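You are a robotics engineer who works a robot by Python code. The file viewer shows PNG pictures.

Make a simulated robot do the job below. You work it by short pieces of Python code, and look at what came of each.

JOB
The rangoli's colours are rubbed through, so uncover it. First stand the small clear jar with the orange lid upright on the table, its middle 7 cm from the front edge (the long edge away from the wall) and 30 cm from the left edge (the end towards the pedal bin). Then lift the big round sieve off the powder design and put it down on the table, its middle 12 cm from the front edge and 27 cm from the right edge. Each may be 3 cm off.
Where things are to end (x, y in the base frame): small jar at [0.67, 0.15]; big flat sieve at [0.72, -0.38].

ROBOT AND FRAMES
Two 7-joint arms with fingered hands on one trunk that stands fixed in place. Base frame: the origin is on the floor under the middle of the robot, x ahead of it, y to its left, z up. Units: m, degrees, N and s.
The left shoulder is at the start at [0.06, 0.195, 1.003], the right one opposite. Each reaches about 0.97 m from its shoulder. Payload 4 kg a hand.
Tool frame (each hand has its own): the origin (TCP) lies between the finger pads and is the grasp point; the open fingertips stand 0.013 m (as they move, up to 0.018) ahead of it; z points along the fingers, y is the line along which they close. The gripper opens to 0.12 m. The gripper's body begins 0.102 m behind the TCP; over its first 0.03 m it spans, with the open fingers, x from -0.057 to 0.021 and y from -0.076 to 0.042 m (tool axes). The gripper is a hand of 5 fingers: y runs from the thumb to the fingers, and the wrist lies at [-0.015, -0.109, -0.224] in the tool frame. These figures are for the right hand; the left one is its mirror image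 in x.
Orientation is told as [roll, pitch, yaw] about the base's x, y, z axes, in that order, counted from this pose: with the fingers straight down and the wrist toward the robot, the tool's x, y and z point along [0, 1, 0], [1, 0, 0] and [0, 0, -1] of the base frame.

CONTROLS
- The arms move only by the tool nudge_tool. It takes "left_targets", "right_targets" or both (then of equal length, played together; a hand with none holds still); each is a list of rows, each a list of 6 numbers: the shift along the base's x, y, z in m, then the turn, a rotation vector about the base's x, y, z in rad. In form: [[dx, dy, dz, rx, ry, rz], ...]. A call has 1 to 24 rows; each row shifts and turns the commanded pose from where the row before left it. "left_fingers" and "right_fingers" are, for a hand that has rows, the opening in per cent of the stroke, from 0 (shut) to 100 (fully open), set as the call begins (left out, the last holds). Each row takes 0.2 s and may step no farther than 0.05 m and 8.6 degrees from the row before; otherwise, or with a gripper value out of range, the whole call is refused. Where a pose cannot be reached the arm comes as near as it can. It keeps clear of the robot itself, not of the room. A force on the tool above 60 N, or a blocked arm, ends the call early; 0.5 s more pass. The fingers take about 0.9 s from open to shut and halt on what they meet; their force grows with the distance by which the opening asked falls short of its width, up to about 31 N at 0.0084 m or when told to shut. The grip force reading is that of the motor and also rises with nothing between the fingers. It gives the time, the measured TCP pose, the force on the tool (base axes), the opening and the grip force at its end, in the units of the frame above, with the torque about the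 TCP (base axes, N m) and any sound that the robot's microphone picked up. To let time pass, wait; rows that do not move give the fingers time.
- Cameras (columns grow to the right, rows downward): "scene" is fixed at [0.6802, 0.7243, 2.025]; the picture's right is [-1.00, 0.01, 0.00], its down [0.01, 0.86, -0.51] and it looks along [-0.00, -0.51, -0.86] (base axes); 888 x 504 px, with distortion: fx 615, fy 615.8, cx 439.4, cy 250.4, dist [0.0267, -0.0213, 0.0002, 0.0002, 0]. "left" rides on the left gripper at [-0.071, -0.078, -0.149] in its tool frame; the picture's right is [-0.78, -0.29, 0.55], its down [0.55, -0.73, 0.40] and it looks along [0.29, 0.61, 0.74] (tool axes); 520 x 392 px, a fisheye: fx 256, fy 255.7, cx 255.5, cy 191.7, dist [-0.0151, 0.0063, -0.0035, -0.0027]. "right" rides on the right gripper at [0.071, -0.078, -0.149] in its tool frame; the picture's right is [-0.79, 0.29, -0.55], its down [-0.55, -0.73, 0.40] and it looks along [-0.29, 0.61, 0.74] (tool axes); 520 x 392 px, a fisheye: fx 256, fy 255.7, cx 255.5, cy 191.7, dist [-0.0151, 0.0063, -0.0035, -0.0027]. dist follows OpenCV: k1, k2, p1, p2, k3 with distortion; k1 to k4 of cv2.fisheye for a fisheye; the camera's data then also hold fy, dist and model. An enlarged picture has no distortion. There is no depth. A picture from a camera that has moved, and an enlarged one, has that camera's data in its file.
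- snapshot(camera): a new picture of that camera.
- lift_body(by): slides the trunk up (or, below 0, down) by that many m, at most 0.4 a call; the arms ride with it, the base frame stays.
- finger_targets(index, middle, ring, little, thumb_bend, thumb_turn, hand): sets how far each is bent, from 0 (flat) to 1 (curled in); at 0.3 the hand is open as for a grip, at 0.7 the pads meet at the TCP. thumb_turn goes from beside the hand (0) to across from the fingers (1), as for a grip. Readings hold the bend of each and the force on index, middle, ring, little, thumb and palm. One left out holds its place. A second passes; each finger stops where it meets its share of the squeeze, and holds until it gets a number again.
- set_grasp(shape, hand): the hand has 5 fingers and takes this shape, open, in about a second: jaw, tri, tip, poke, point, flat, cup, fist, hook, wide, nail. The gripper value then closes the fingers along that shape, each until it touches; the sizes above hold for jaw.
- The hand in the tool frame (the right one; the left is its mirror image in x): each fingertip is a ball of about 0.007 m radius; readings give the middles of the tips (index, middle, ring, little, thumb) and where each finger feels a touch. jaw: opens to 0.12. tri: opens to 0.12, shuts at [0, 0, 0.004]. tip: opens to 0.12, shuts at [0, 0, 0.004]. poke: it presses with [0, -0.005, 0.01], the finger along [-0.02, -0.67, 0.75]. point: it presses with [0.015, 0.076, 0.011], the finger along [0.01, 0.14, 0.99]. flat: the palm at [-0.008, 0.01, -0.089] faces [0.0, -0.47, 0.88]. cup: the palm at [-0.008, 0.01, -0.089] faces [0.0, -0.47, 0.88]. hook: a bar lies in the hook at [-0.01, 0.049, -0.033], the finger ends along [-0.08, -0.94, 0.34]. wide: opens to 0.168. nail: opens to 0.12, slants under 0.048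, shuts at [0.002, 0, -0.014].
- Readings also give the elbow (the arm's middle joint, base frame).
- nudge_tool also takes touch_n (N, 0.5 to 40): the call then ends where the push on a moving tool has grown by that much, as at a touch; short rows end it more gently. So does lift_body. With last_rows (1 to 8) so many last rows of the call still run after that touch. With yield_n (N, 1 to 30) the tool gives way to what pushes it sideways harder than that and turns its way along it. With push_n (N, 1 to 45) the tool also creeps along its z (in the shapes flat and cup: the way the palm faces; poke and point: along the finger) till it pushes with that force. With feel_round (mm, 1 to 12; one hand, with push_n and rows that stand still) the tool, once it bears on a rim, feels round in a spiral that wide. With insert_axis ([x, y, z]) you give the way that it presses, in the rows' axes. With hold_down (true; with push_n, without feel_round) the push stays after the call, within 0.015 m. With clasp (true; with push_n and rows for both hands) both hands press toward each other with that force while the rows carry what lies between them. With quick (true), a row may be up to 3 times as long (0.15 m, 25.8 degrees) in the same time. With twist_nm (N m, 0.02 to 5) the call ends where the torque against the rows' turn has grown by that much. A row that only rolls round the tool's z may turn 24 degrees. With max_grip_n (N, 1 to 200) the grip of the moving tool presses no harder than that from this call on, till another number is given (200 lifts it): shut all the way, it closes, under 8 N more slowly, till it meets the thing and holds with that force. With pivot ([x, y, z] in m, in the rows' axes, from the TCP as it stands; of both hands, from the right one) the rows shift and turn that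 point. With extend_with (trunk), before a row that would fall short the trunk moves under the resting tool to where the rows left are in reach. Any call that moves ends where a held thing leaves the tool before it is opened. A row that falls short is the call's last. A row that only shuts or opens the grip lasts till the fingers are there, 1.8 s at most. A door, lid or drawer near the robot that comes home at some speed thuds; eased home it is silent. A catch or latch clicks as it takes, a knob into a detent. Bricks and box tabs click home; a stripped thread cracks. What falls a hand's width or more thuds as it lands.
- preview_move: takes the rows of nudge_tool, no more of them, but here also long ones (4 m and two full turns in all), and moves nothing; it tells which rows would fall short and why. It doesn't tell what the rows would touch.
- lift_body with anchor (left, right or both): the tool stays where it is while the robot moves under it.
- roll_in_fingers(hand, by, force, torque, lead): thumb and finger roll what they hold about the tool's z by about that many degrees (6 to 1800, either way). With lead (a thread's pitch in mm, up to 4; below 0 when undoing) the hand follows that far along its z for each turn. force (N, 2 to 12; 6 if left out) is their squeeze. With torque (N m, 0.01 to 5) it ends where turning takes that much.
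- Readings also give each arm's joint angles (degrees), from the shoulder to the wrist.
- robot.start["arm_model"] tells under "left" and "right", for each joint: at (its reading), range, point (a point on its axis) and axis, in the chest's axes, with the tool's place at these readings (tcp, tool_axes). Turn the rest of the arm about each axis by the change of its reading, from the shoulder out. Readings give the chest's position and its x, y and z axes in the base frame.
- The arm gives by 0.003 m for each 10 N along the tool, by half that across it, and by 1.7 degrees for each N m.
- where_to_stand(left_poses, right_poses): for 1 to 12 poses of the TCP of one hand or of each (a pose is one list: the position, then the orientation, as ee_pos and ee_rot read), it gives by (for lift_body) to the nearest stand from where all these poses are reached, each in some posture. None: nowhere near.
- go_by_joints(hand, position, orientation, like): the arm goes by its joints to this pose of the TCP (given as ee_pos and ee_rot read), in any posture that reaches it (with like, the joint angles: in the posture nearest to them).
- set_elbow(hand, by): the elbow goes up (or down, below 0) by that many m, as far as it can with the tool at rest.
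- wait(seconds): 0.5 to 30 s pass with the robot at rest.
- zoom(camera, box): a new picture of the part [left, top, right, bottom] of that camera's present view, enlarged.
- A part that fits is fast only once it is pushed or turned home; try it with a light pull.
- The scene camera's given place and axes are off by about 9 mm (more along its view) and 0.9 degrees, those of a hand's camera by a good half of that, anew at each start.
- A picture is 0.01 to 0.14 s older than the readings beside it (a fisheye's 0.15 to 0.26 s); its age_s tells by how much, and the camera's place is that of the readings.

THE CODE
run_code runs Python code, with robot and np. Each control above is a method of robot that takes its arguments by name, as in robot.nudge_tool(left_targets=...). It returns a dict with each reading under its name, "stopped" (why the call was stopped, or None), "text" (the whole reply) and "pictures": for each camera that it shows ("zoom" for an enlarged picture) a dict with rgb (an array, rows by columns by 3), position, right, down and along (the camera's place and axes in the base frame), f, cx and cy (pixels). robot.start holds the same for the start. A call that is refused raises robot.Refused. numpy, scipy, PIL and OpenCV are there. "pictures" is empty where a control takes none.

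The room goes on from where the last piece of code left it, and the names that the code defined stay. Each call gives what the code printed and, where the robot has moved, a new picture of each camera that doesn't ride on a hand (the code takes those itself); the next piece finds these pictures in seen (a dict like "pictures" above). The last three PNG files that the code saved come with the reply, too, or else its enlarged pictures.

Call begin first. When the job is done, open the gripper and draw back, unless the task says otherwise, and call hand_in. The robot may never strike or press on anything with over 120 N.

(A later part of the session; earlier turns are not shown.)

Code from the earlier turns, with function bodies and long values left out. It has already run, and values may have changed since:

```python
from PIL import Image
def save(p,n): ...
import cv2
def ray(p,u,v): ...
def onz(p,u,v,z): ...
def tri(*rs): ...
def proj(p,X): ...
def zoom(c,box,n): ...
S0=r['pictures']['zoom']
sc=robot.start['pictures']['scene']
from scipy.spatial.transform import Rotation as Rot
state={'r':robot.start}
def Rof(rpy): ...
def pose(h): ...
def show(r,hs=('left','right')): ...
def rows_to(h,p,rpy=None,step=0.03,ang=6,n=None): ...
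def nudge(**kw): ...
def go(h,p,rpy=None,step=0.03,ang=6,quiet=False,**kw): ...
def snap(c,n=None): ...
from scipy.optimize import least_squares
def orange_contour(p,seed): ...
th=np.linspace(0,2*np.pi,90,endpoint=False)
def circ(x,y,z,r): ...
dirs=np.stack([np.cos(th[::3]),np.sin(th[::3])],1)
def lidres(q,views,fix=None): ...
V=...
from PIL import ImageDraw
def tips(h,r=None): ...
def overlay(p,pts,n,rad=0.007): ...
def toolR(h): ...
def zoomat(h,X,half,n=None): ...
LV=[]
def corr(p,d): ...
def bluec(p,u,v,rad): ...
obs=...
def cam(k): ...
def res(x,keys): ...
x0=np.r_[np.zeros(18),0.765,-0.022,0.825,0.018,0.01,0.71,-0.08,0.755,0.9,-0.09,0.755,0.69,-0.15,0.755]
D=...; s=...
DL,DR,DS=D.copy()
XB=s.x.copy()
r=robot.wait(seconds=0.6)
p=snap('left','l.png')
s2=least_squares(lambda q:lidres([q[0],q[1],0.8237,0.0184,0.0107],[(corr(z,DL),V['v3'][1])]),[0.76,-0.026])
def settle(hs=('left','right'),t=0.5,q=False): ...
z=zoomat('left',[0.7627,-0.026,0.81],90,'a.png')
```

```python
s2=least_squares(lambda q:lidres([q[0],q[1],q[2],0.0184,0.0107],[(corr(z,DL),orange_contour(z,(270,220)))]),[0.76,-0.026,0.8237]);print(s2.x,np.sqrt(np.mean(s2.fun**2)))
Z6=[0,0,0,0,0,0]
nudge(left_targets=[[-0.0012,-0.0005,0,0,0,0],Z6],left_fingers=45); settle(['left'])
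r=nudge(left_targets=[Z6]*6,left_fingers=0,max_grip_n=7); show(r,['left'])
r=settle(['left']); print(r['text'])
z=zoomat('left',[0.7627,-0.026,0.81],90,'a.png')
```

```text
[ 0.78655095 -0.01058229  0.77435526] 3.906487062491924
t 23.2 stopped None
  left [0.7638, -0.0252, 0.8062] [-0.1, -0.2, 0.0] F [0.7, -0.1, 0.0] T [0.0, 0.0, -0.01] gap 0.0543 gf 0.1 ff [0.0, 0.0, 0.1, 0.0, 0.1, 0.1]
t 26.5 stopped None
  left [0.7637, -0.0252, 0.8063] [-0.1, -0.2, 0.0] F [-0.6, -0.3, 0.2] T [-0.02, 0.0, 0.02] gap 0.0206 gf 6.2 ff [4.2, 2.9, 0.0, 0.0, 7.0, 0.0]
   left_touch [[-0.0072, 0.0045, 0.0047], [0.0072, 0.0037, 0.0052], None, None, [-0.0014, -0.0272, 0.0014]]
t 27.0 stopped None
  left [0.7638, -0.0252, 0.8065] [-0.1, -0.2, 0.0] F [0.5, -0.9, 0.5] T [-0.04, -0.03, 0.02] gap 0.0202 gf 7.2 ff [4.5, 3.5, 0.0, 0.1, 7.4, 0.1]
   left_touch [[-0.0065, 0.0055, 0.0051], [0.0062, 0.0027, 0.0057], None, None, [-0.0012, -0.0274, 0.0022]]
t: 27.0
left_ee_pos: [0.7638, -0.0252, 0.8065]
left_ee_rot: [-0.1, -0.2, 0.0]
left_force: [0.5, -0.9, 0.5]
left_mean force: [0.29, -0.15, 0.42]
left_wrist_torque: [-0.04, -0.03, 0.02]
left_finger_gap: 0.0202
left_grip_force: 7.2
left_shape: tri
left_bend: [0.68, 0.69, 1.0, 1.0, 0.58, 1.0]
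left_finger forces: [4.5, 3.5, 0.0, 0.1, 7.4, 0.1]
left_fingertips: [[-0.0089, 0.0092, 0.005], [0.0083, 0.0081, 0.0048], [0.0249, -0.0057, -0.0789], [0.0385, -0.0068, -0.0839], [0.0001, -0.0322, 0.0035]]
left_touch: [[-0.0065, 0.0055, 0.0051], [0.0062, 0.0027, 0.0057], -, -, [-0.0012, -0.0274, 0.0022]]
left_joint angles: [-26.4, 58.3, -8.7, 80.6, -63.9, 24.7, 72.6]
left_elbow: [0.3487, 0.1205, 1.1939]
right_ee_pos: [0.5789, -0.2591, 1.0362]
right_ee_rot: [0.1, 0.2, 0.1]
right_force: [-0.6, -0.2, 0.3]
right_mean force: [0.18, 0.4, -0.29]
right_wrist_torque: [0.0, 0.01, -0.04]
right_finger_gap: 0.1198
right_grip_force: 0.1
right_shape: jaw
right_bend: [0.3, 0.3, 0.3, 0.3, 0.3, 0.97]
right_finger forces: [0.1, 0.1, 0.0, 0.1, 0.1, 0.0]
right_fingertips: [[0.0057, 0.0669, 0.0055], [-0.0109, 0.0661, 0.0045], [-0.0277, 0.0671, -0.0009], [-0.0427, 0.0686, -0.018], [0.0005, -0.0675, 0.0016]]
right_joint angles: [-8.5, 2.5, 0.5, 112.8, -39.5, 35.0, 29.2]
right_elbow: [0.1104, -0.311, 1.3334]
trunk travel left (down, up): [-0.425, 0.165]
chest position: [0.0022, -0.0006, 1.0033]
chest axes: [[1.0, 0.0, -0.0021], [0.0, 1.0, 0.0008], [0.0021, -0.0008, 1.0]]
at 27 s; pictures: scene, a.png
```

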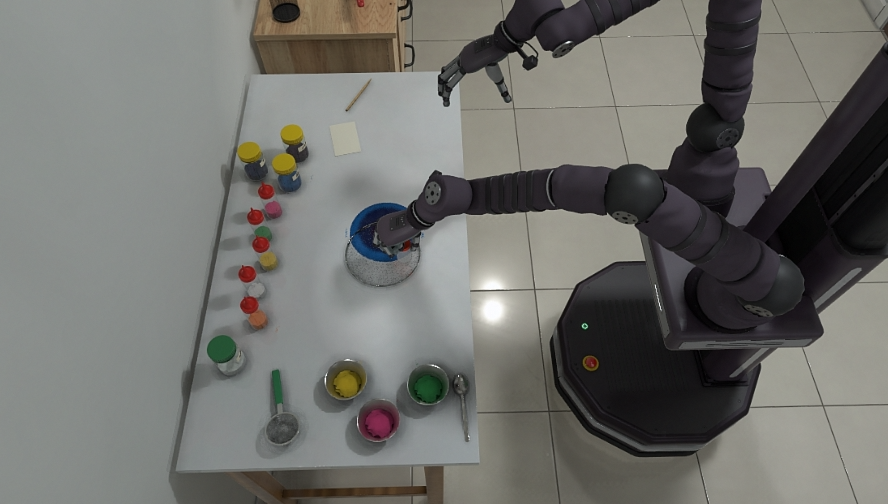

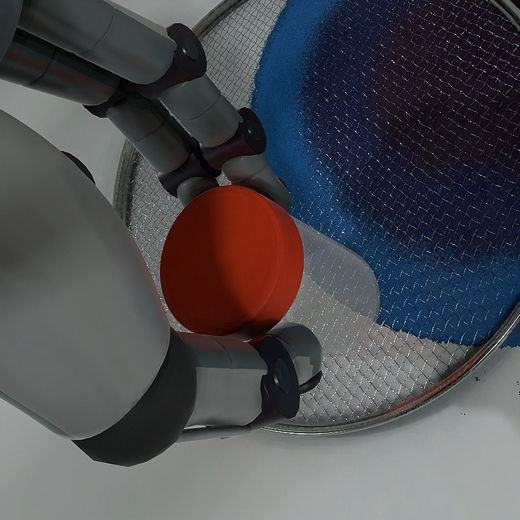

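```python
r=nudge(left_targets=[[0,0,0.004,0,0,0]]*4+[[0,0,0.01,0,0,0]]*5); show(r,['left']); settle(['left'])
z=zoomat('left',[0.7627,-0.026,0.83],110,'a.png')
zr=zoomat('right',[0.76,-0.026,0.82],50,'b.png')
```

```text
t 29.4 stopped None
  left [0.7633, -0.0236, 0.8724] [-0.1, -0.2, 0.0] F [0.2, -0.5, 0.3] T [0.0, 0.0, -0.01] gap 0.0203 gf 6.6 ff [4.2, 3.7, 0.0, 0.1, 7.4, 0.0]
   left_touch [[-0.0073, 0.005, 0.0048], [0.0067, 0.0022, 0.0049], None, None, [-0.0006, -0.0269, 0.0025]]
t 29.9 stopped None
  left [0.7633, -0.0236, 0.8727] [-0.1, -0.2, 0.0] F [0.1, -0.3, -0.4] T [0.02, 0.02, 0.0] gap 0.0203 gf 7.4 ff [4.1, 3.6, 0.0, 0.0, 7.3, 0.1]
   left_touch [[-0.0069, 0.0047, 0.0047], [0.006, 0.0027, 0.0051], None, None, [0.0001, -0.0272, 0.0035]]
at 30 s; pictures: scene, a.png, b.png
```

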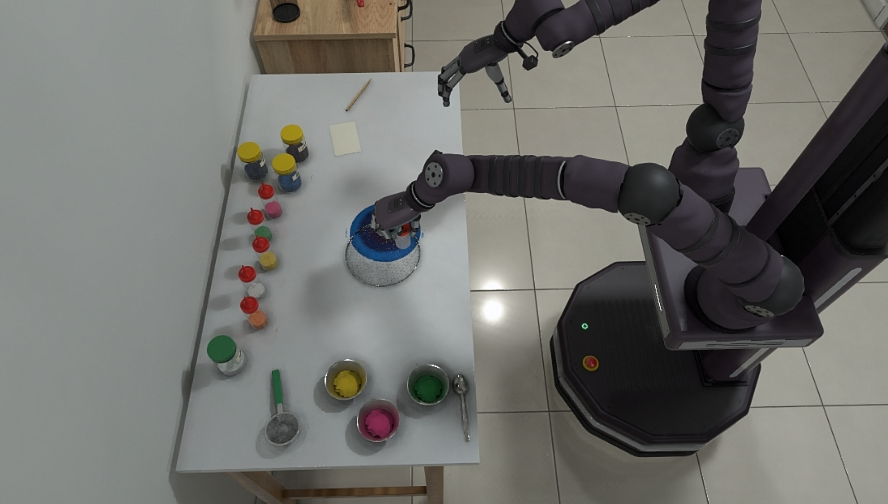

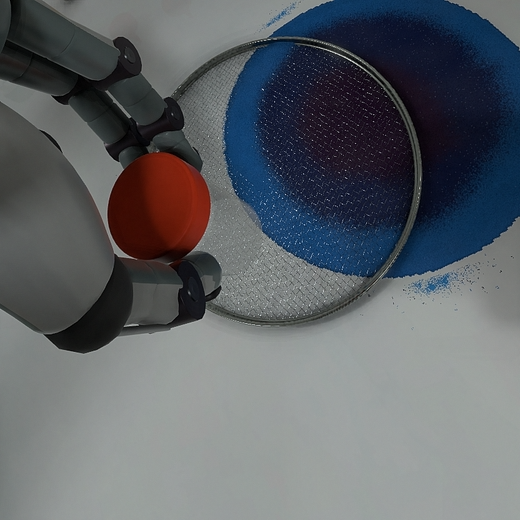

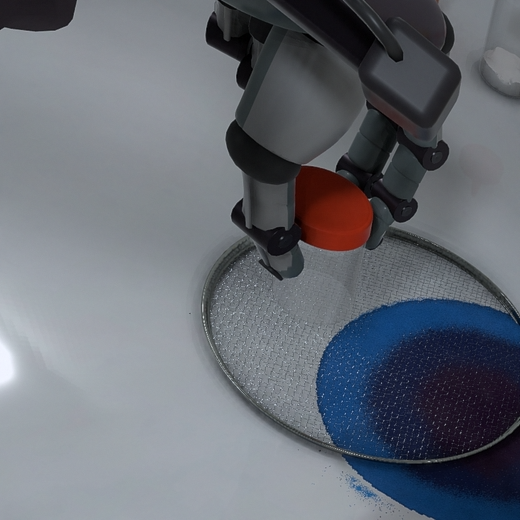

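```python
go('left',[0.681,0.15,0.85],[0,0,0],step=0.02,quiet=True); settle(['left'])
c=proj(sc,[0.67,0.15,0.84])[0]
zs=zoom('scene',[int(c[0]-50),int(c[1]-40),int(c[0]+50),int(c[1]+40)],'a.png')
zr=zoomat('right',[0.67,0.15,0.83],32,'b.png')
zl=zoomat('left',[0.67,0.15,0.83],70,'c.png')
```

```text
t 33.0 stopped None
  left [0.6835, 0.1513, 0.8508] [-0.2, -0.2, 0.0] F [-0.3, 0.0, -1.0] T [-0.01, 0.01, 0.04] gap 0.0199 gf 7.1 ff [4.9, 3.2, 0.0, 0.0, 7.3, 0.0]
   left_touch [[-0.007, 0.0052, 0.0049], [0.0069, 0.0028, 0.0066], None, None, [-0.0005, -0.027, 0.0025]]
at 33 s; pictures: scene, a.png, b.png, c.png
```

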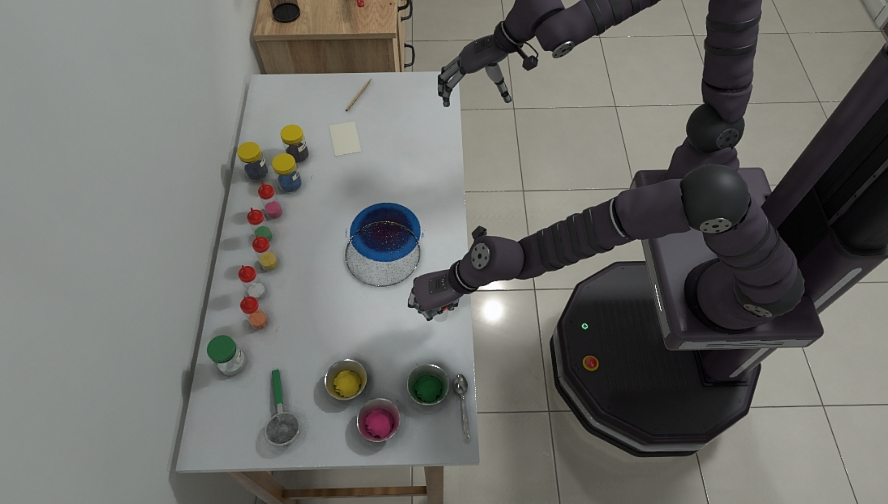

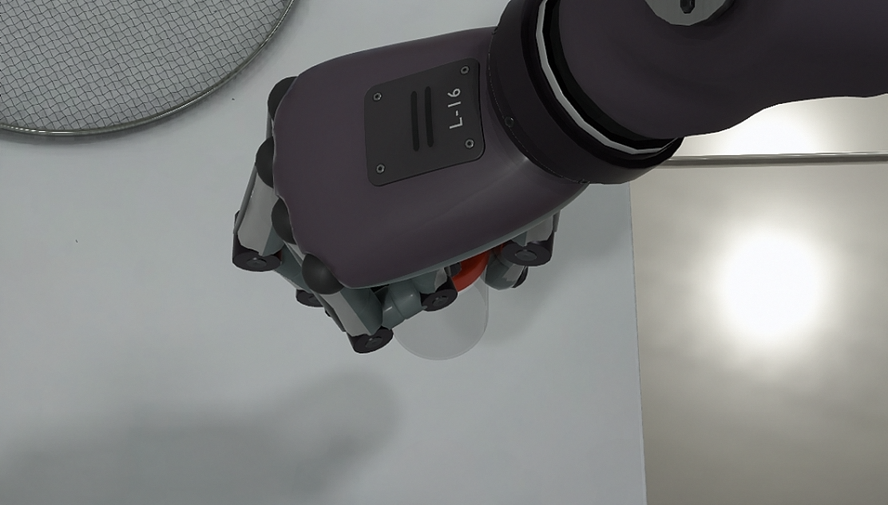

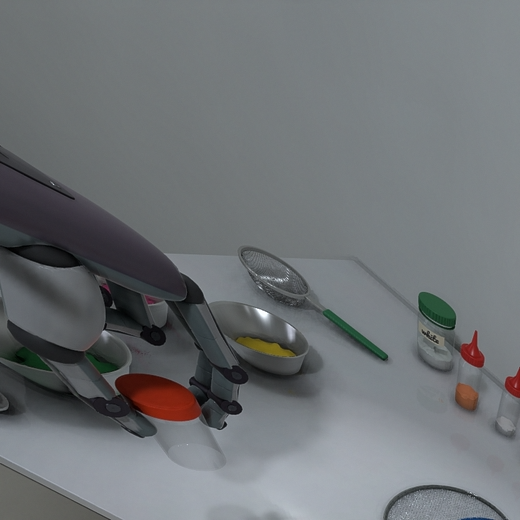

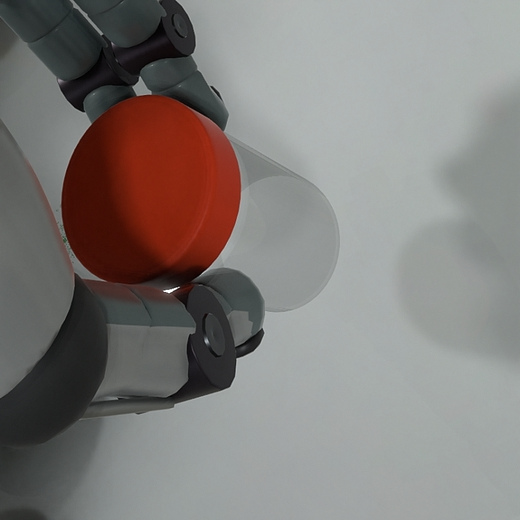

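```python
def drawc(p,curves,n,scale=1):
    im=Image.fromarray(p['rgb'])
    if scale!=1: im=im.resize((im.width*scale,im.height*scale),Image.LANCZOS)
    d=ImageDraw.Draw(im)
    for C in curves:
        for u,v in proj(p,C): d.ellipse([(u+.5)*scale-.8,(v+.5)*scale-.8,(u+.5)*scale+.8,(v+.5)*scale+.8],fill=(255,255,0))
    im.save(n)
p0=pose('left')[0]; cx,cy=p0[0]-0.012,p0[1]; zt=p0[2]+0.0175
cur=[circ(cx,cy,zt,0.0184),circ(cx,cy,zt-0.0107,0.0184),circ(cx,cy,zt-0.066,0.0175)]
drawc(corr(zs,DS),cur,'a.png');drawc(corr(zr,DR),cur,'b.png');drawc(corr(zl,DL),cur,'c.png')
```

```text
at 33 s; pictures: a.png, b.png, c.png
```

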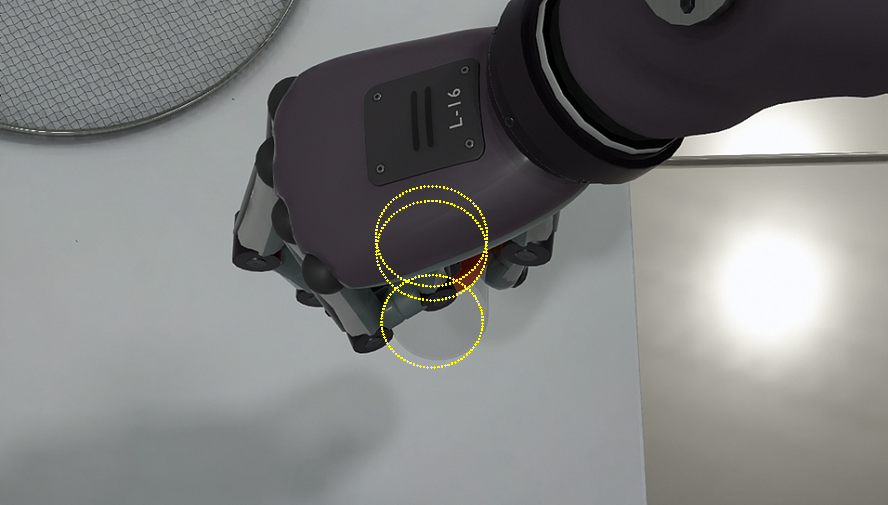

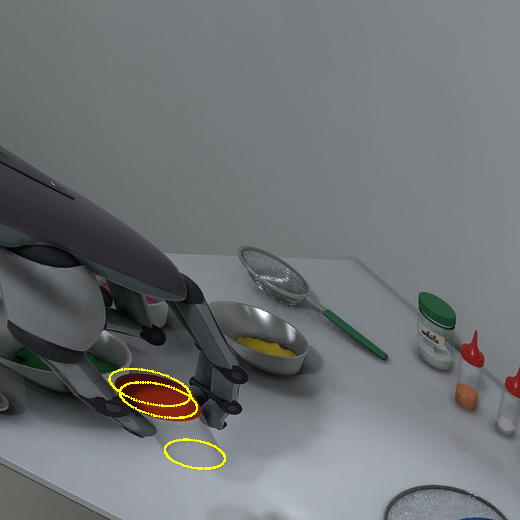

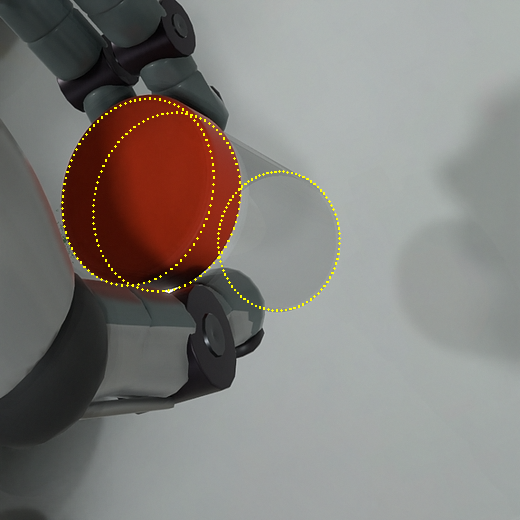

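```python
go('left',[0.682,0.15,0.818],[0,0,0],step=0.008,quiet=True); settle(['left'])
r=nudge(left_targets=[[0,0,-0.0015,0,0,0]]*18,touch_n=2); show(r,['left'])
r=settle(['left']); print(r['left_mean force'])
zl=zoomat('left',[0.67,0.15,0.79],70,'c.png')
```

```text
t 35.0 stopped None
  left [0.6799, 0.149, 0.8164] [-0.1, -0.1, 0.0] F [-0.7, -0.7, 0.7] T [0.01, -0.02, 0.0] gap 0.0204 gf 7.0 ff [4.5, 4.0, 0.0, 0.0, 7.9, 0.0]
   left_touch [[-0.0067, 0.0041, 0.005], [0.0064, 0.0029, 0.0058], None, None, [-0.0007, -0.0271, 0.0022]]
t 37.6 stopped stopped in row 11 (left hand): the force on the tool changed by as much as was asked; the commanded pose now lies on the row's line, as far along as the tool got
  left [0.6818, 0.149, 0.806] [-0.1, -0.1, 0.0] F [-0.3, 0.5, -0.3] T [0.0, 0.01, 0.01] gap 0.0193 gf 7.0 ff [3.7, 3.5, 0.1, 0.0, 7.1, 0.0]
   left_touch [[-0.007, 0.0047, 0.0063], [0.0064, 0.0032, 0.005], None, None, [-0.0015, -0.0262, 0.0023]]
t 38.2 stopped None
  left [0.6818, 0.1489, 0.806] [-0.1, -0.1, -0.1] F [0.0, -0.2, -0.1] T [0.0, -0.04, 0.02] gap 0.0199 gf 7.0 ff [4.3, 3.5, 0.0, 0.0, 7.4, 0.0]
   left_touch [[-0.0067, 0.005, 0.0051], [0.0068, 0.0023, 0.0057], None, None, [-0.0007, -0.0271, 0.0027]]
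[-0.12, -0.1, -0.04]
at 38 s; pictures: scene, c.png
```

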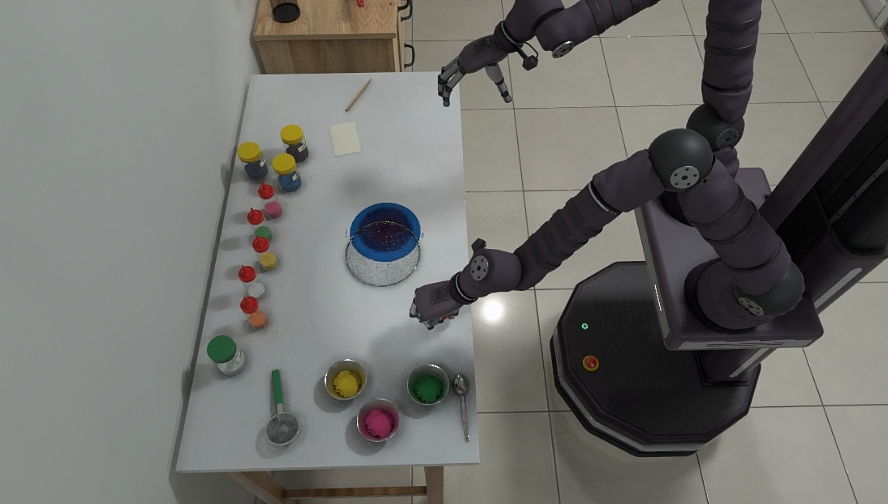

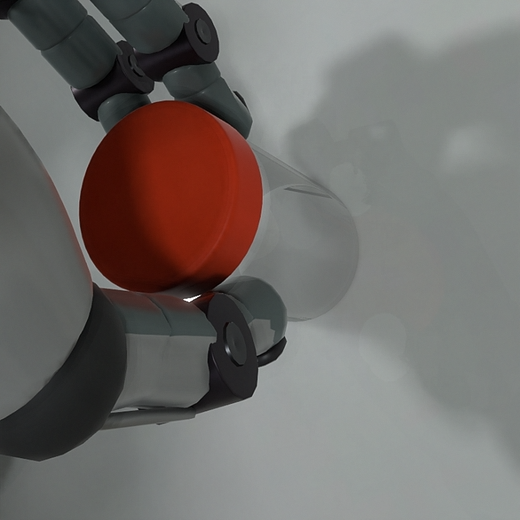

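```python
r=nudge(left_targets=[[0,0,-0.0008,0,0,0],Z6,Z6,Z6]); show(r,['left']); print(r.get('left_mean force'))
r=robot.finger_targets(hand='left',index=0.5,middle=0.5,thumb_bend=0.42); state['r']=r; show(r,['left']); print(r['left_fingertips'],r['left_bend'])
settle(['left'])
zl=zoomat('left',[0.67,0.15,0.79],80,'c.png')
```

```text
t 39.0 stopped None
  left [0.6816, 0.1493, 0.8055] [-0.1, -0.1, -0.1] F [-0.7, 0.0, 2.0] T [0.02, -0.01, -0.03] gap 0.02 gf 6.9 ff [4.6, 3.5, 0.0, 0.1, 7.8, 0.0]
   left_touch [[-0.007, 0.0045, 0.0052], [0.0069, 0.0028, 0.0047], None, None, [-0.0019, -0.0275, 0.0021]]
[-0.29, -0.31, 1.68]
t 40.4 stopped None
  left [0.6815, 0.1498, 0.8037] [-0.1, -0.1, 0.0] F [-0.9, 0.2, -1.0] T [0.03, -0.01, -0.01] gap 0.0459 gf 0.1 ff [0.0, 0.0, 0.0, 0.1, 0.0, 0.0]
[[-0.0064, 0.0168, 0.0051], [0.01, 0.0154, 0.0043], [0.0249, -0.0057, -0.0789], [0.0385, -0.0068, -0.0839], [0.0022, -0.0435, 0.0036]] [0.63, 0.64, 1.0, 1.0, 0.47, 1.0]
t 40.9 stopped None
  left [0.6815, 0.1499, 0.8037] [-0.1, -0.1, 0.0] F [1.5, 0.8, -0.3] T [0.0, 0.01, 0.02] gap 0.0552 gf 0.0 ff [0.0, 0.0, 0.1, 0.0, 0.0, 0.0]
at 41 s; pictures: scene, c.png
```

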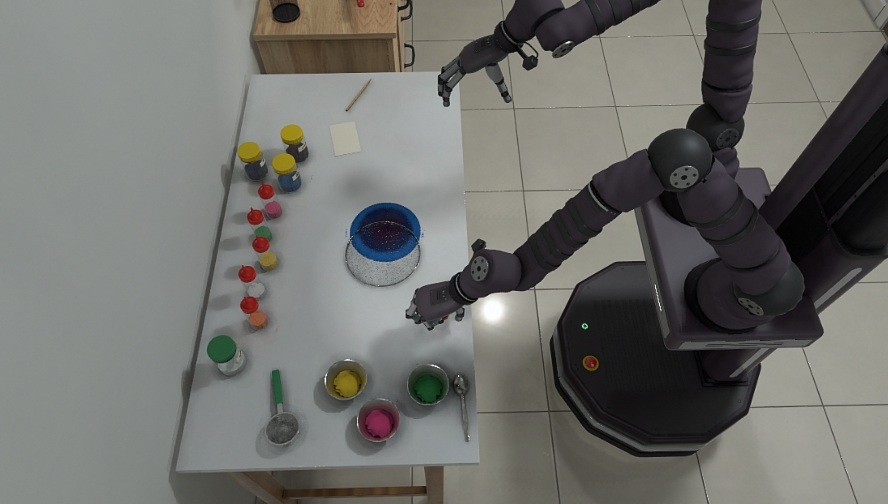

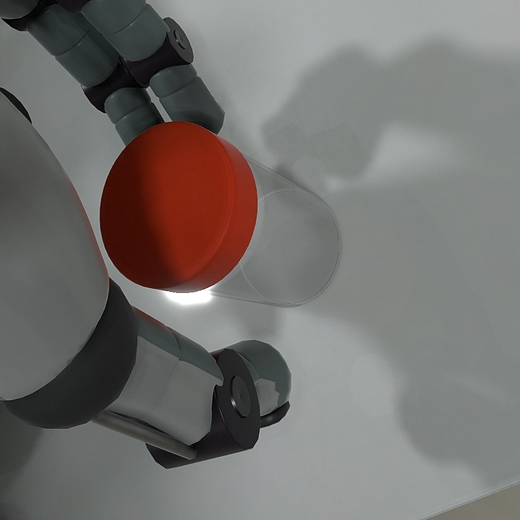

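```python
r=nudge(left_targets=[Z6]*4,left_fingers=85); settle(['left'])
r=nudge(left_targets=[[0,0,0.01,0,0,0]]*4+[[0,0,0.02,0,0,0]]*4); settle(['left'])
zl=zoomat('left',[0.67,0.15,0.79],60,'c.png')
s2=least_squares(lambda q:lidres([q[0],q[1],0.8227,0.0184,0.0107],[(corr(zl,DL),orange_contour(zl,proj(corr(zl,DL),[0.67,0.15,0.82])[0]))]),[0.67,0.15]);print(s2.x,np.sqrt(np.mean(s2.fun**2)))
SZ=zoom('scene',[335,195,435,295],'a.png')
```

```text
t 42.8 stopped None
  left [0.6815, 0.1499, 0.8037] [-0.1, -0.1, 0.0] F [-0.1, 0.1, 0.0] T [0.0, 0.06, -0.01] gap 0.1021 gf 0.1 ff [0.1, 0.0, 0.0, 0.0, 0.0, 0.0]
t 45.5 stopped None
  left [0.6822, 0.1514, 0.9221] [0.0, 0.2, 0.0] F [0.4, 1.1, 0.8] T [-0.02, 0.0, -0.03] gap 0.1021 gf 0.0 ff [0.1, 0.0, 0.1, 0.0, 0.1, 0.0]
[0.66889109 0.15168488] 0.3376939088894653
at 46 s; pictures: scene, c.png, a.png
```

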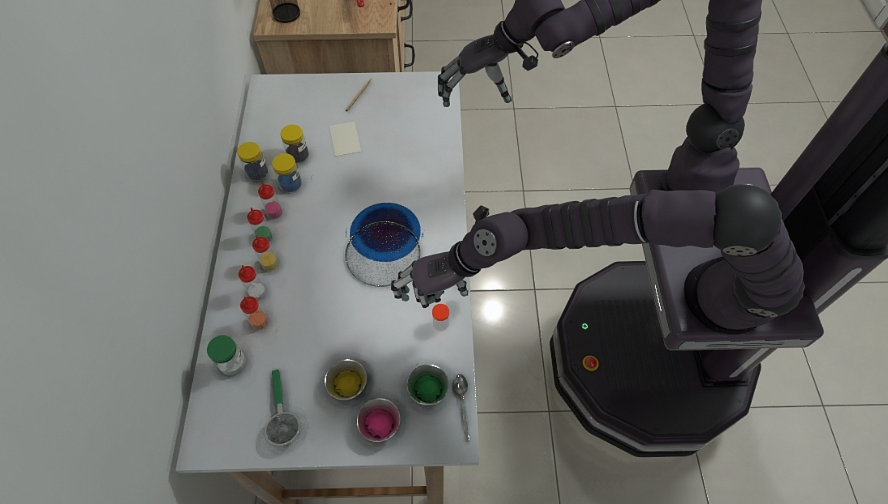

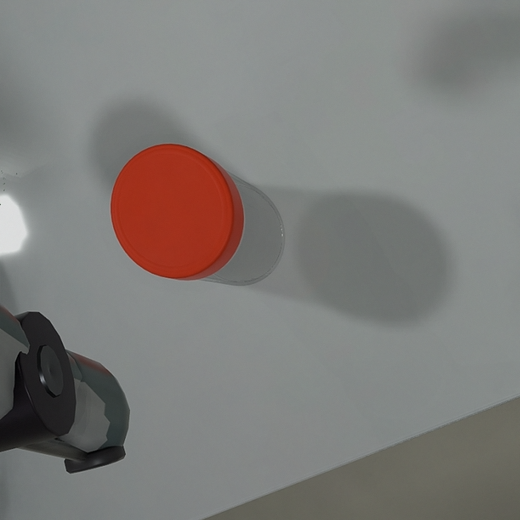

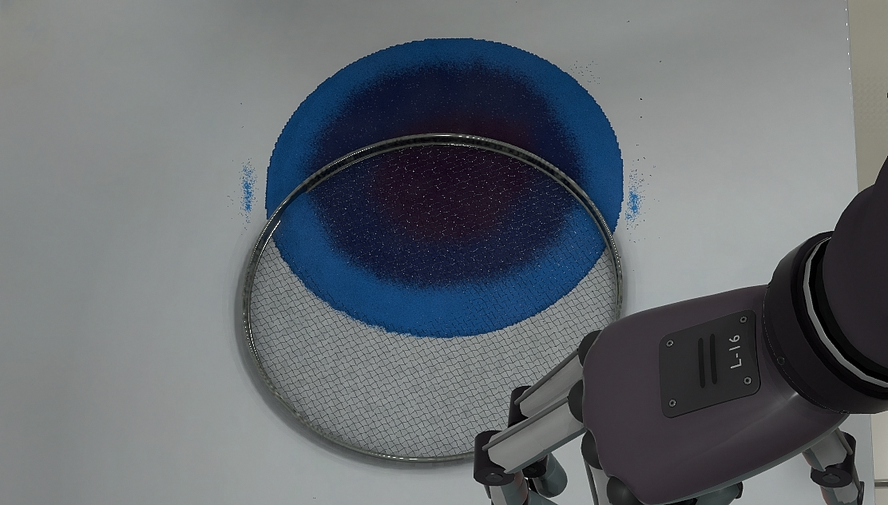

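```python
go('left',[0.60,0.27,1.0],[0,0,0],quiet=True); settle()
RV=[]
for i,(p,o) in enumerate([([0.72,-0.14,0.90],[0,0,0]),([0.75,-0.14,0.89],[0,0,45]),([0.70,-0.11,0.86],[0,-25,0])]):
    pv=robot.preview_move(right_targets=rows_to('right',p,o,n=4))['text'].split('\n')[0]; print(pv)
    if 'every row' not in pv: continue
    go('right',p,o,quiet=True); settle(['right'],t=0.8)
    RV.append(zoomat('right',[0.80,-0.06,0.76],100,f'v{i}.png'))
```

```text
t 47.8 stopped None
  left [0.5988, 0.2704, 1.0038] [0.0, 0.2, 0.0] F [0.3, -0.6, 0.3] T [-0.02, -0.03, -0.02] gap 0.1021 gf 0.1 ff [0.0, 0.1, 0.0, 0.1, 0.0, 0.0]
  right [0.5789, -0.2589, 1.0377] [0.0, 0.2, 0.1] F [0.8, 0.4, -0.6] T [-0.02, -0.01, -0.03] gap 0.1198 gf 0.0 ff [0.0, 0.0, 0.0, 0.1, 0.0, 0.0]
every row is in reach
t 51.4 stopped None
  right [0.7203, -0.1402, 0.9003] [0.0, 0.2, 0.1] F [0.0, 0.0, -0.4] T [0.01, 0.0, -0.01] gap 0.1199 gf 0.0 ff [0.0, 0.0, 0.0, 0.0, 0.0, 0.0]
every row is in reach
t 54.9 stopped None
  right [0.7503, -0.1384, 0.8907] [0.1, 0.1, 44.6] F [0.7, -0.1, 0.9] T [-0.01, 0.0, -0.03] gap 0.1199 gf 0.0 ff [0.0, 0.1, 0.0, 0.0, 0.0, 0.0]
every row is in reach
t 58.2 stopped None
  right [0.7009, -0.1098, 0.8588] [-0.4, -25.3, 0.3] F [-0.5, 0.7, -0.3] T [0.0, 0.03, 0.02] gap 0.1199 gf 0.0 ff [0.0, 0.0, 0.0, 0.1, 0.0, 0.0]
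at 58 s; pictures: scene, v0.png, v1.png, v2.png
```

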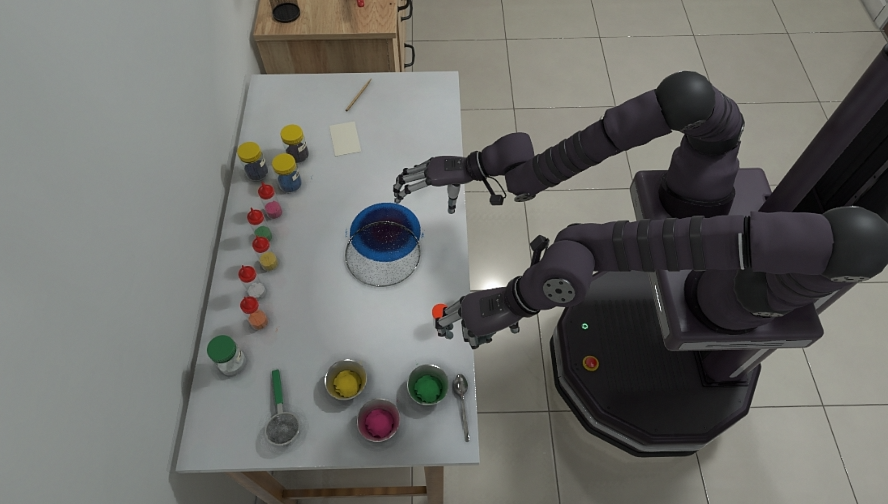

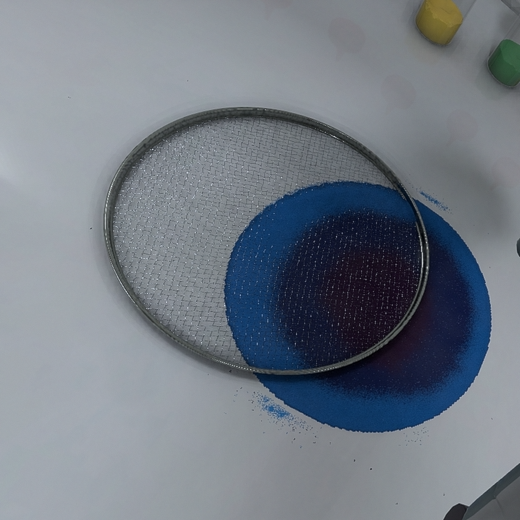

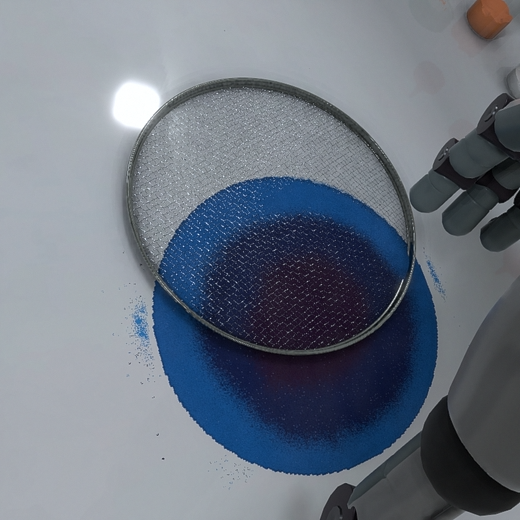

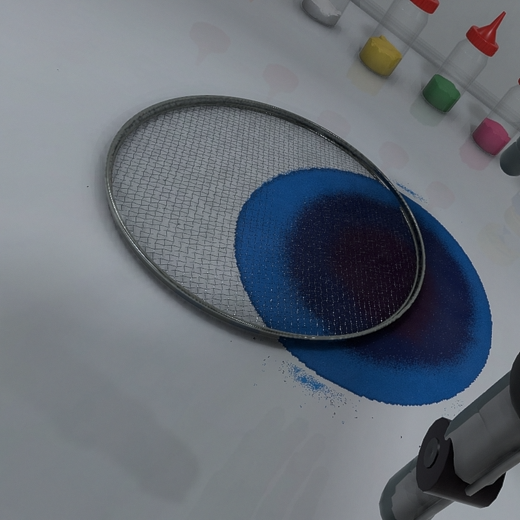

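```python
go('right',[0.70,-0.11,0.83],[0,-40,0],quiet=True); settle(['right'],t=0.8)
RV.append(zoomat('right',[0.80,-0.06,0.76],100,'v3.png'))
N1=zoomat('right',[0.715,-0.034,0.76],36,'n1.png')
N2=zoomat('right',[0.86,0.035,0.76],36,'n2.png')
```

```text
t 61.0 stopped None
  right [0.697, -0.1123, 0.8311] [0.1, -39.9, 0.1] F [0.2, 0.4, -0.2] T [-0.04, -0.01, 0.02] gap 0.1199 gf 0.0 ff [0.1, 0.0, 0.1, 0.0, 0.1, 0.1]
at 61 s; pictures: scene, v3.png, n1.png, n2.png
```

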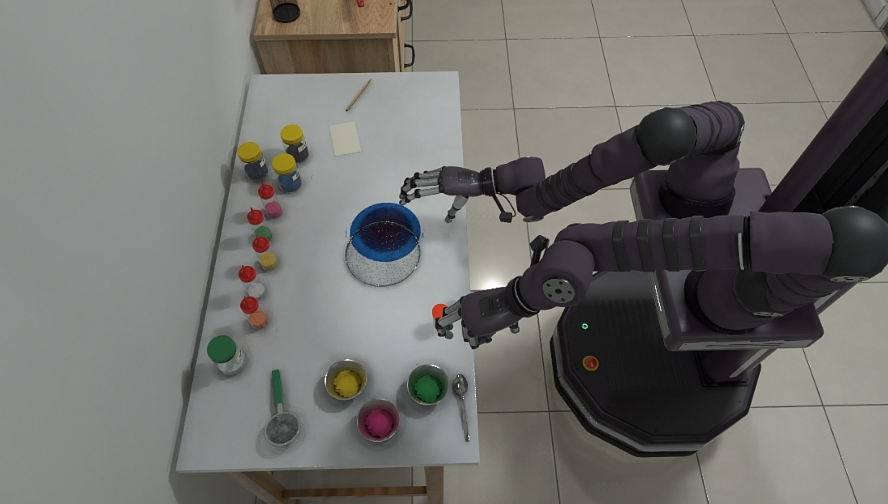

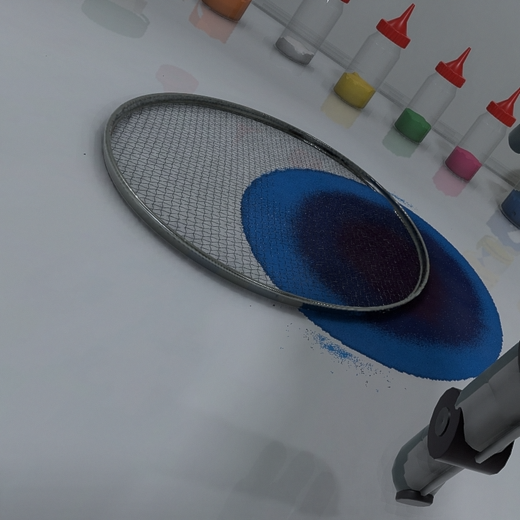

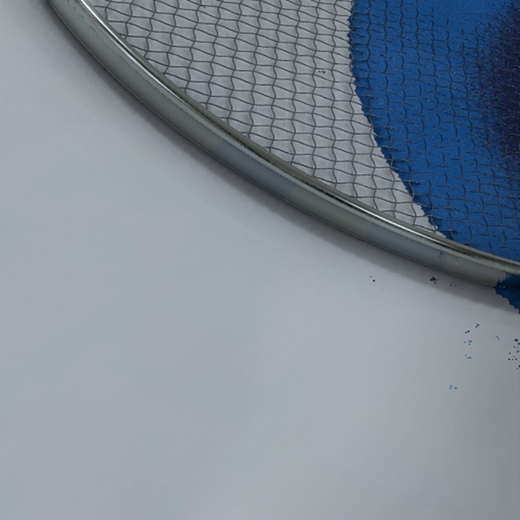

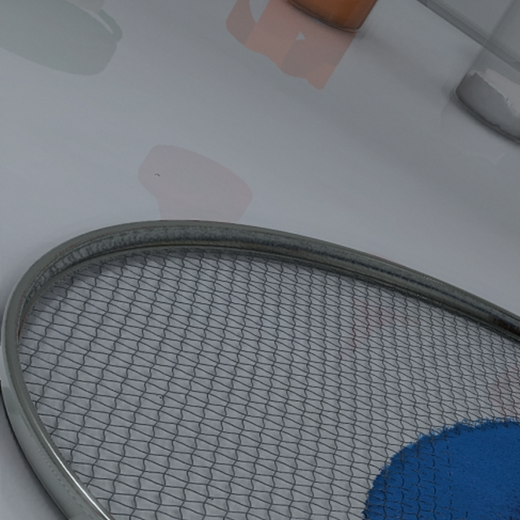

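```python
def blue_contour(p):
    im=p['rgb'].astype(int)
    m=((im[...,2]-im[...,0]>40)&(im[...,2]>1.7*im[...,0])).astype(np.uint8)
    m=cv2.morphologyEx(m,cv2.MORPH_OPEN,np.ones((5,5),np.uint8))
    n,lab,st,cen=cv2.connectedComponentsWithStats(m)
    c=proj(p,[0.803,-0.10,0.757])[0]
    ring=proj(p,circ(0.803,-0.10,0.757,0.10)).astype(np.float32)
    keep=[i for i in range(1,n) if st[i,4]>500 and cv2.pointPolygonTest(ring,tuple(map(float,cen[i])),False)>0]
    mm=np.isin(lab,keep)
    yy,xx=np.nonzero(mm)
    return cv2.convexHull(np.stack([xx,yy],1).astype(np.int32))[:,0].astype(float)
for i in range(4): V[f'R{i+1}']=(RV[i],None)
V['SZ']=(SZ,None); V['S0']=(S0,None)
BC={k:blue_contour(V[k][0]) for k in ['R0','R1','R2','R3','R4','SZ','S0','L0','v0']}
def discres(q,p,c):
    P=proj(p,circ(*q)); dist=np.linalg.norm(np.array(q[:3])-p['position'])
    return ((P@dirs.T).max(0)-(c@dirs.T).max(0)-0.5)*dist/p['f']*1000
obs['dab1'].update({'R1':(275,411),'R2':(140,323),'R3':(307,381),'R4':(337,350)})
obs['dab2'].update({'R1':(432,200),'R2':(433,275),'R3':(408,190)})
obs['sp1'].update({'R1':(371,469),'R2':(163,459),'R3':(402,438),'R0':(331,464),'S1':(663,53),'SZ':(640,99)})
obs['sp2']={'R1':(90,229),'R3':(88,186),'R4':(84,153),'R0':(81,238),'v0':(273,441),'S1':(571,425),'v2':(100,383)}
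def res2(x,keys):
    D=x[:18].reshape(3,6); out=[]
    out.append(lidres(x[18:23],[(corr(V[k][0],D[cam(k)]),V[k][1]) for k in keys if V[k][1] is not None])/3)
    for k in keys:
        if k in BC: out.append(discres(x[23:27],corr(V[k][0],D[cam(k)]),BC[k])/4)
    for j,(n,o) in enumerate(obs.items()):
        X=x[27+3*j:30+3*j]
        for k,uv in o.items():
            if k not in keys: continue
            p=corr(V[k][0],D[cam(k)]); out.append((proj(p,X)[0]-uv)*np.linalg.norm(X-p['position'])/p['f']*1000/1.5)
        out.append([(X[2]-x[25]+0.0005)/0.001])
    sig=np.array([[.003]*3+[.005]*3,[.003]*3+[.005]*3,[.006]*3+[.009]*3])
    out.append((D/sig).ravel())
    return np.concatenate(out)
keys=['L0','v0','v1','v2','v3','R0','R1','R2','R3','R4','S1','SZ','S0']
x0=np.r_[XB[:23],0.803,-0.10,0.757,0.086,XB[23:],0.73,0.04,0.756]
s=least_squares(res2,x0,args=(keys,),x_scale=0.01,loss='soft_l1')
D=s.x[:18].reshape(3,6)
print(D.round(4),s.x[18:23].round(4),s.x[23:27].round(4),s.x[27:].reshape(-1,3).round(4),np.sqrt(np.mean(s.fun**2)))
for k in BC: print(k,np.sqrt(np.mean(discres(s.x[23:27],corr(V[k][0],D[cam(k)]),BC[k])**2)).round(2),end='; ')
print()
for j,(n,o) in enumerate(obs.items()):
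    print(n,{k:(proj(corr(V[k][0],D[cam(k)]),s.x[27+3*j:30+3*j])[0]-uv).round(1).tolist() for k,uv in o.items() if k in keys})
DL,DR,DS=D.copy(); XB2=s.x.copy()
```

```text
[[ 0.0003  0.001   0.0024  0.0009 -0.0098  0.0038]
 [-0.0009 -0.0002  0.0026  0.0112 -0.0026 -0.0045]
 [ 0.0008 -0.0035 -0.0027 -0.0028 -0.0036 -0.0153]] [ 0.7623 -0.0256  0.8271  0.0182  0.0109] [ 0.7981 -0.1001  0.7604  0.0863] [[ 0.7069 -0.0854  0.7607]
 [ 0.893  -0.0984  0.76  ]
 [ 0.7032 -0.1465  0.7599]
 [ 0.7433  0.0382  0.7603]] 0.4208293732091997
R0 2.77; R1 0.71; R2 0.82; R3 1.06; R4 0.65; SZ 0.46; S0 0.39; L0 1.0; v0 0.64; 
dab1 {'L0': [2.8, -0.6], 'v0': [-1.2, 1.8], 'v1': [1.6, 2.3], 'v2': [-2.0, -1.1], 'R0': [0.5, 1.9], 'S1': [-0.9, 1.9], 'R1': [-0.2, -0.6], 'R2': [0.5, 0.3], 'R3': [-2.8, -0.7], 'R4': [-2.4, 0.7]}
dab2 {'L0': [-0.6, 0.3], 'v0': [-0.1, 1.3], 'v1': [-0.3, 1.9], 'v2': [-3.2, -0.5], 'R0': [0.7, 3.0], 'S1': [0.7, -1.9], 'R1': [1.5, 0.4], 'R2': [0.8, 0.4], 'R3': [-0.2, -0.4]}
sp1 {'v0': [0.4, -0.9], 'v1': [0.3, -0.5], 'R1': [-0.7, -0.7], 'R2': [0.9, -3.3], 'R3': [12.8, 7.2], 'R0': [-0.7, 0.1], 'S1': [-0.7, 1.4], 'SZ': [0.4, 0.5]}
sp2 {'R1': [1.8, -0.6], 'R3': [-4.2, -1.1], 'R4': [0.7, 2.3], 'R0': [0.2, 0.5], 'v0': [0.8, 0.0], 'S1': [-0.5, -1.2], 'v2': [-1.7, 1.1]}
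at 61 s; pictures: none, as the robot has not moved
```

```python
from scipy.ndimage import map_coordinates,gaussian_filter
def ring_sil(p,q,dd):
    P=proj(p,np.vstack([circ2(q[0],q[1],q[2],q[4]),circ2(q[0],q[1],q[3],q[4])]))
    S=P@dd.T; return P[S.argmax(0)],S.max(0),S.argmax(0)
th2=np.linspace(0,2*np.pi,720,endpoint=False)
def circ2(x,y,z,r): return np.stack([x+r*np.cos(th2),y+r*np.sin(th2),np.full_like(th2,z)],1)
dd=np.stack([np.cos(th),np.sin(th)],1)
def ring_edges(p,q,w=7):
    g=gaussian_filter(p['rgb'].astype(float).mean(2),0.7)
    P,S,I=ring_sil(p,q,dd); out=[]
    for j in range(len(dd)):
        a=th2[I[j]%720]; X=np.array([q[0]+q[4]*np.cos(a),q[1]+q[4]*np.sin(a)])
        if np.hypot(X[0]-0.798,X[1]+0.10)<0.105: continue
        t=np.arange(-w,w,0.25); pts=P[j]+t[:,None]*dd[j]
        if pts.min()<2 or pts[:,0].max()>g.shape[1]-2 or pts[:,1].max()>g.shape[0]-2: continue
        v=map_coordinates(g,[pts[:,1],pts[:,0]],order=1); dv=np.gradient(v)
        k=dv.argmax(); out.append((j,S[j]+t[k],dv[k]))
    return np.array(out)
def ringfit(views,q,free=(0,1,2,3,4),its=(9,6,4)):
    q=np.array(q,float); free=list(free)
    for w in its:
        E=[ring_edges(p,q,w) for p in views]
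        def f(x):
            qq=q.copy(); qq[free]=x; o=[]
            for p,e in zip(views,E):
                if len(e)==0: continue
                S=ring_sil(p,qq,dd)[1]; o.append((S[e[:,0].astype(int)]-e[:,1])*np.linalg.norm(qq[:3]-p['position'])/p['f']*1000)
            return np.concatenate(o)
        s=least_squares(f,q[free],loss='soft_l1',f_scale=0.5,x_scale=0.01); q[free]=s.x
    return q,np.median(np.abs(s.fun))
vs=[corr(V[k][0],D[cam(k)]) for k in ['R1','R2','R3','R4','v0','v1','v2']]
Q,e=ringfit(vs,[0.80,-0.033,0.760,0.767,0.090]); print(Q.round(4),e)
for v in vs: print(ringfit([v],Q,free=(0,1,4)))
cur=[circ(Q[0],Q[1],Q[2],Q[4]),circ(Q[0],Q[1],Q[3],Q[4])]
drawc(corr(RV[3],DR),cur,'a.png',2);drawc(corr(N1,DR),cur,'b.png',2);drawc(corr(N2,DR),cur,'c.png',2)
```

```text
[ 0.8025 -0.0359  0.7603  0.7662  0.0891] 0.7053881467302965
(array([ 0.80268779, -0.0344105 ,  0.76026024,  0.76615674,  0.08820743]), np.float64(0.20123939159085819))
(array([ 0.80197084, -0.03531456,  0.76026024,  0.76615674,  0.0883861 ]), np.float64(0.3397324294572858))
(array([ 0.80207189, -0.03666598,  0.76026024,  0.76615674,  0.0888797 ]), np.float64(0.44267670829094447))
(array([ 0.80369627, -0.03643779,  0.76026024,  0.76615674,  0.0903373 ]), np.float64(0.6215365938946024))
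(array([ 0.80403105, -0.03570603,  0.76026024,  0.76615674,  0.08808484]), np.float64(0.28111079143074175))
(array([ 0.80368885, -0.03593359,  0.76026024,  0.76615674,  0.08979495]), np.float64(0.34903100390054925))
(array([ 0.80330248, -0.03359252,  0.76026024,  0.76615674,  0.08612684]), np.float64(0.437296511304836))
at 61 s; pictures: a.png, b.png, c.png
```

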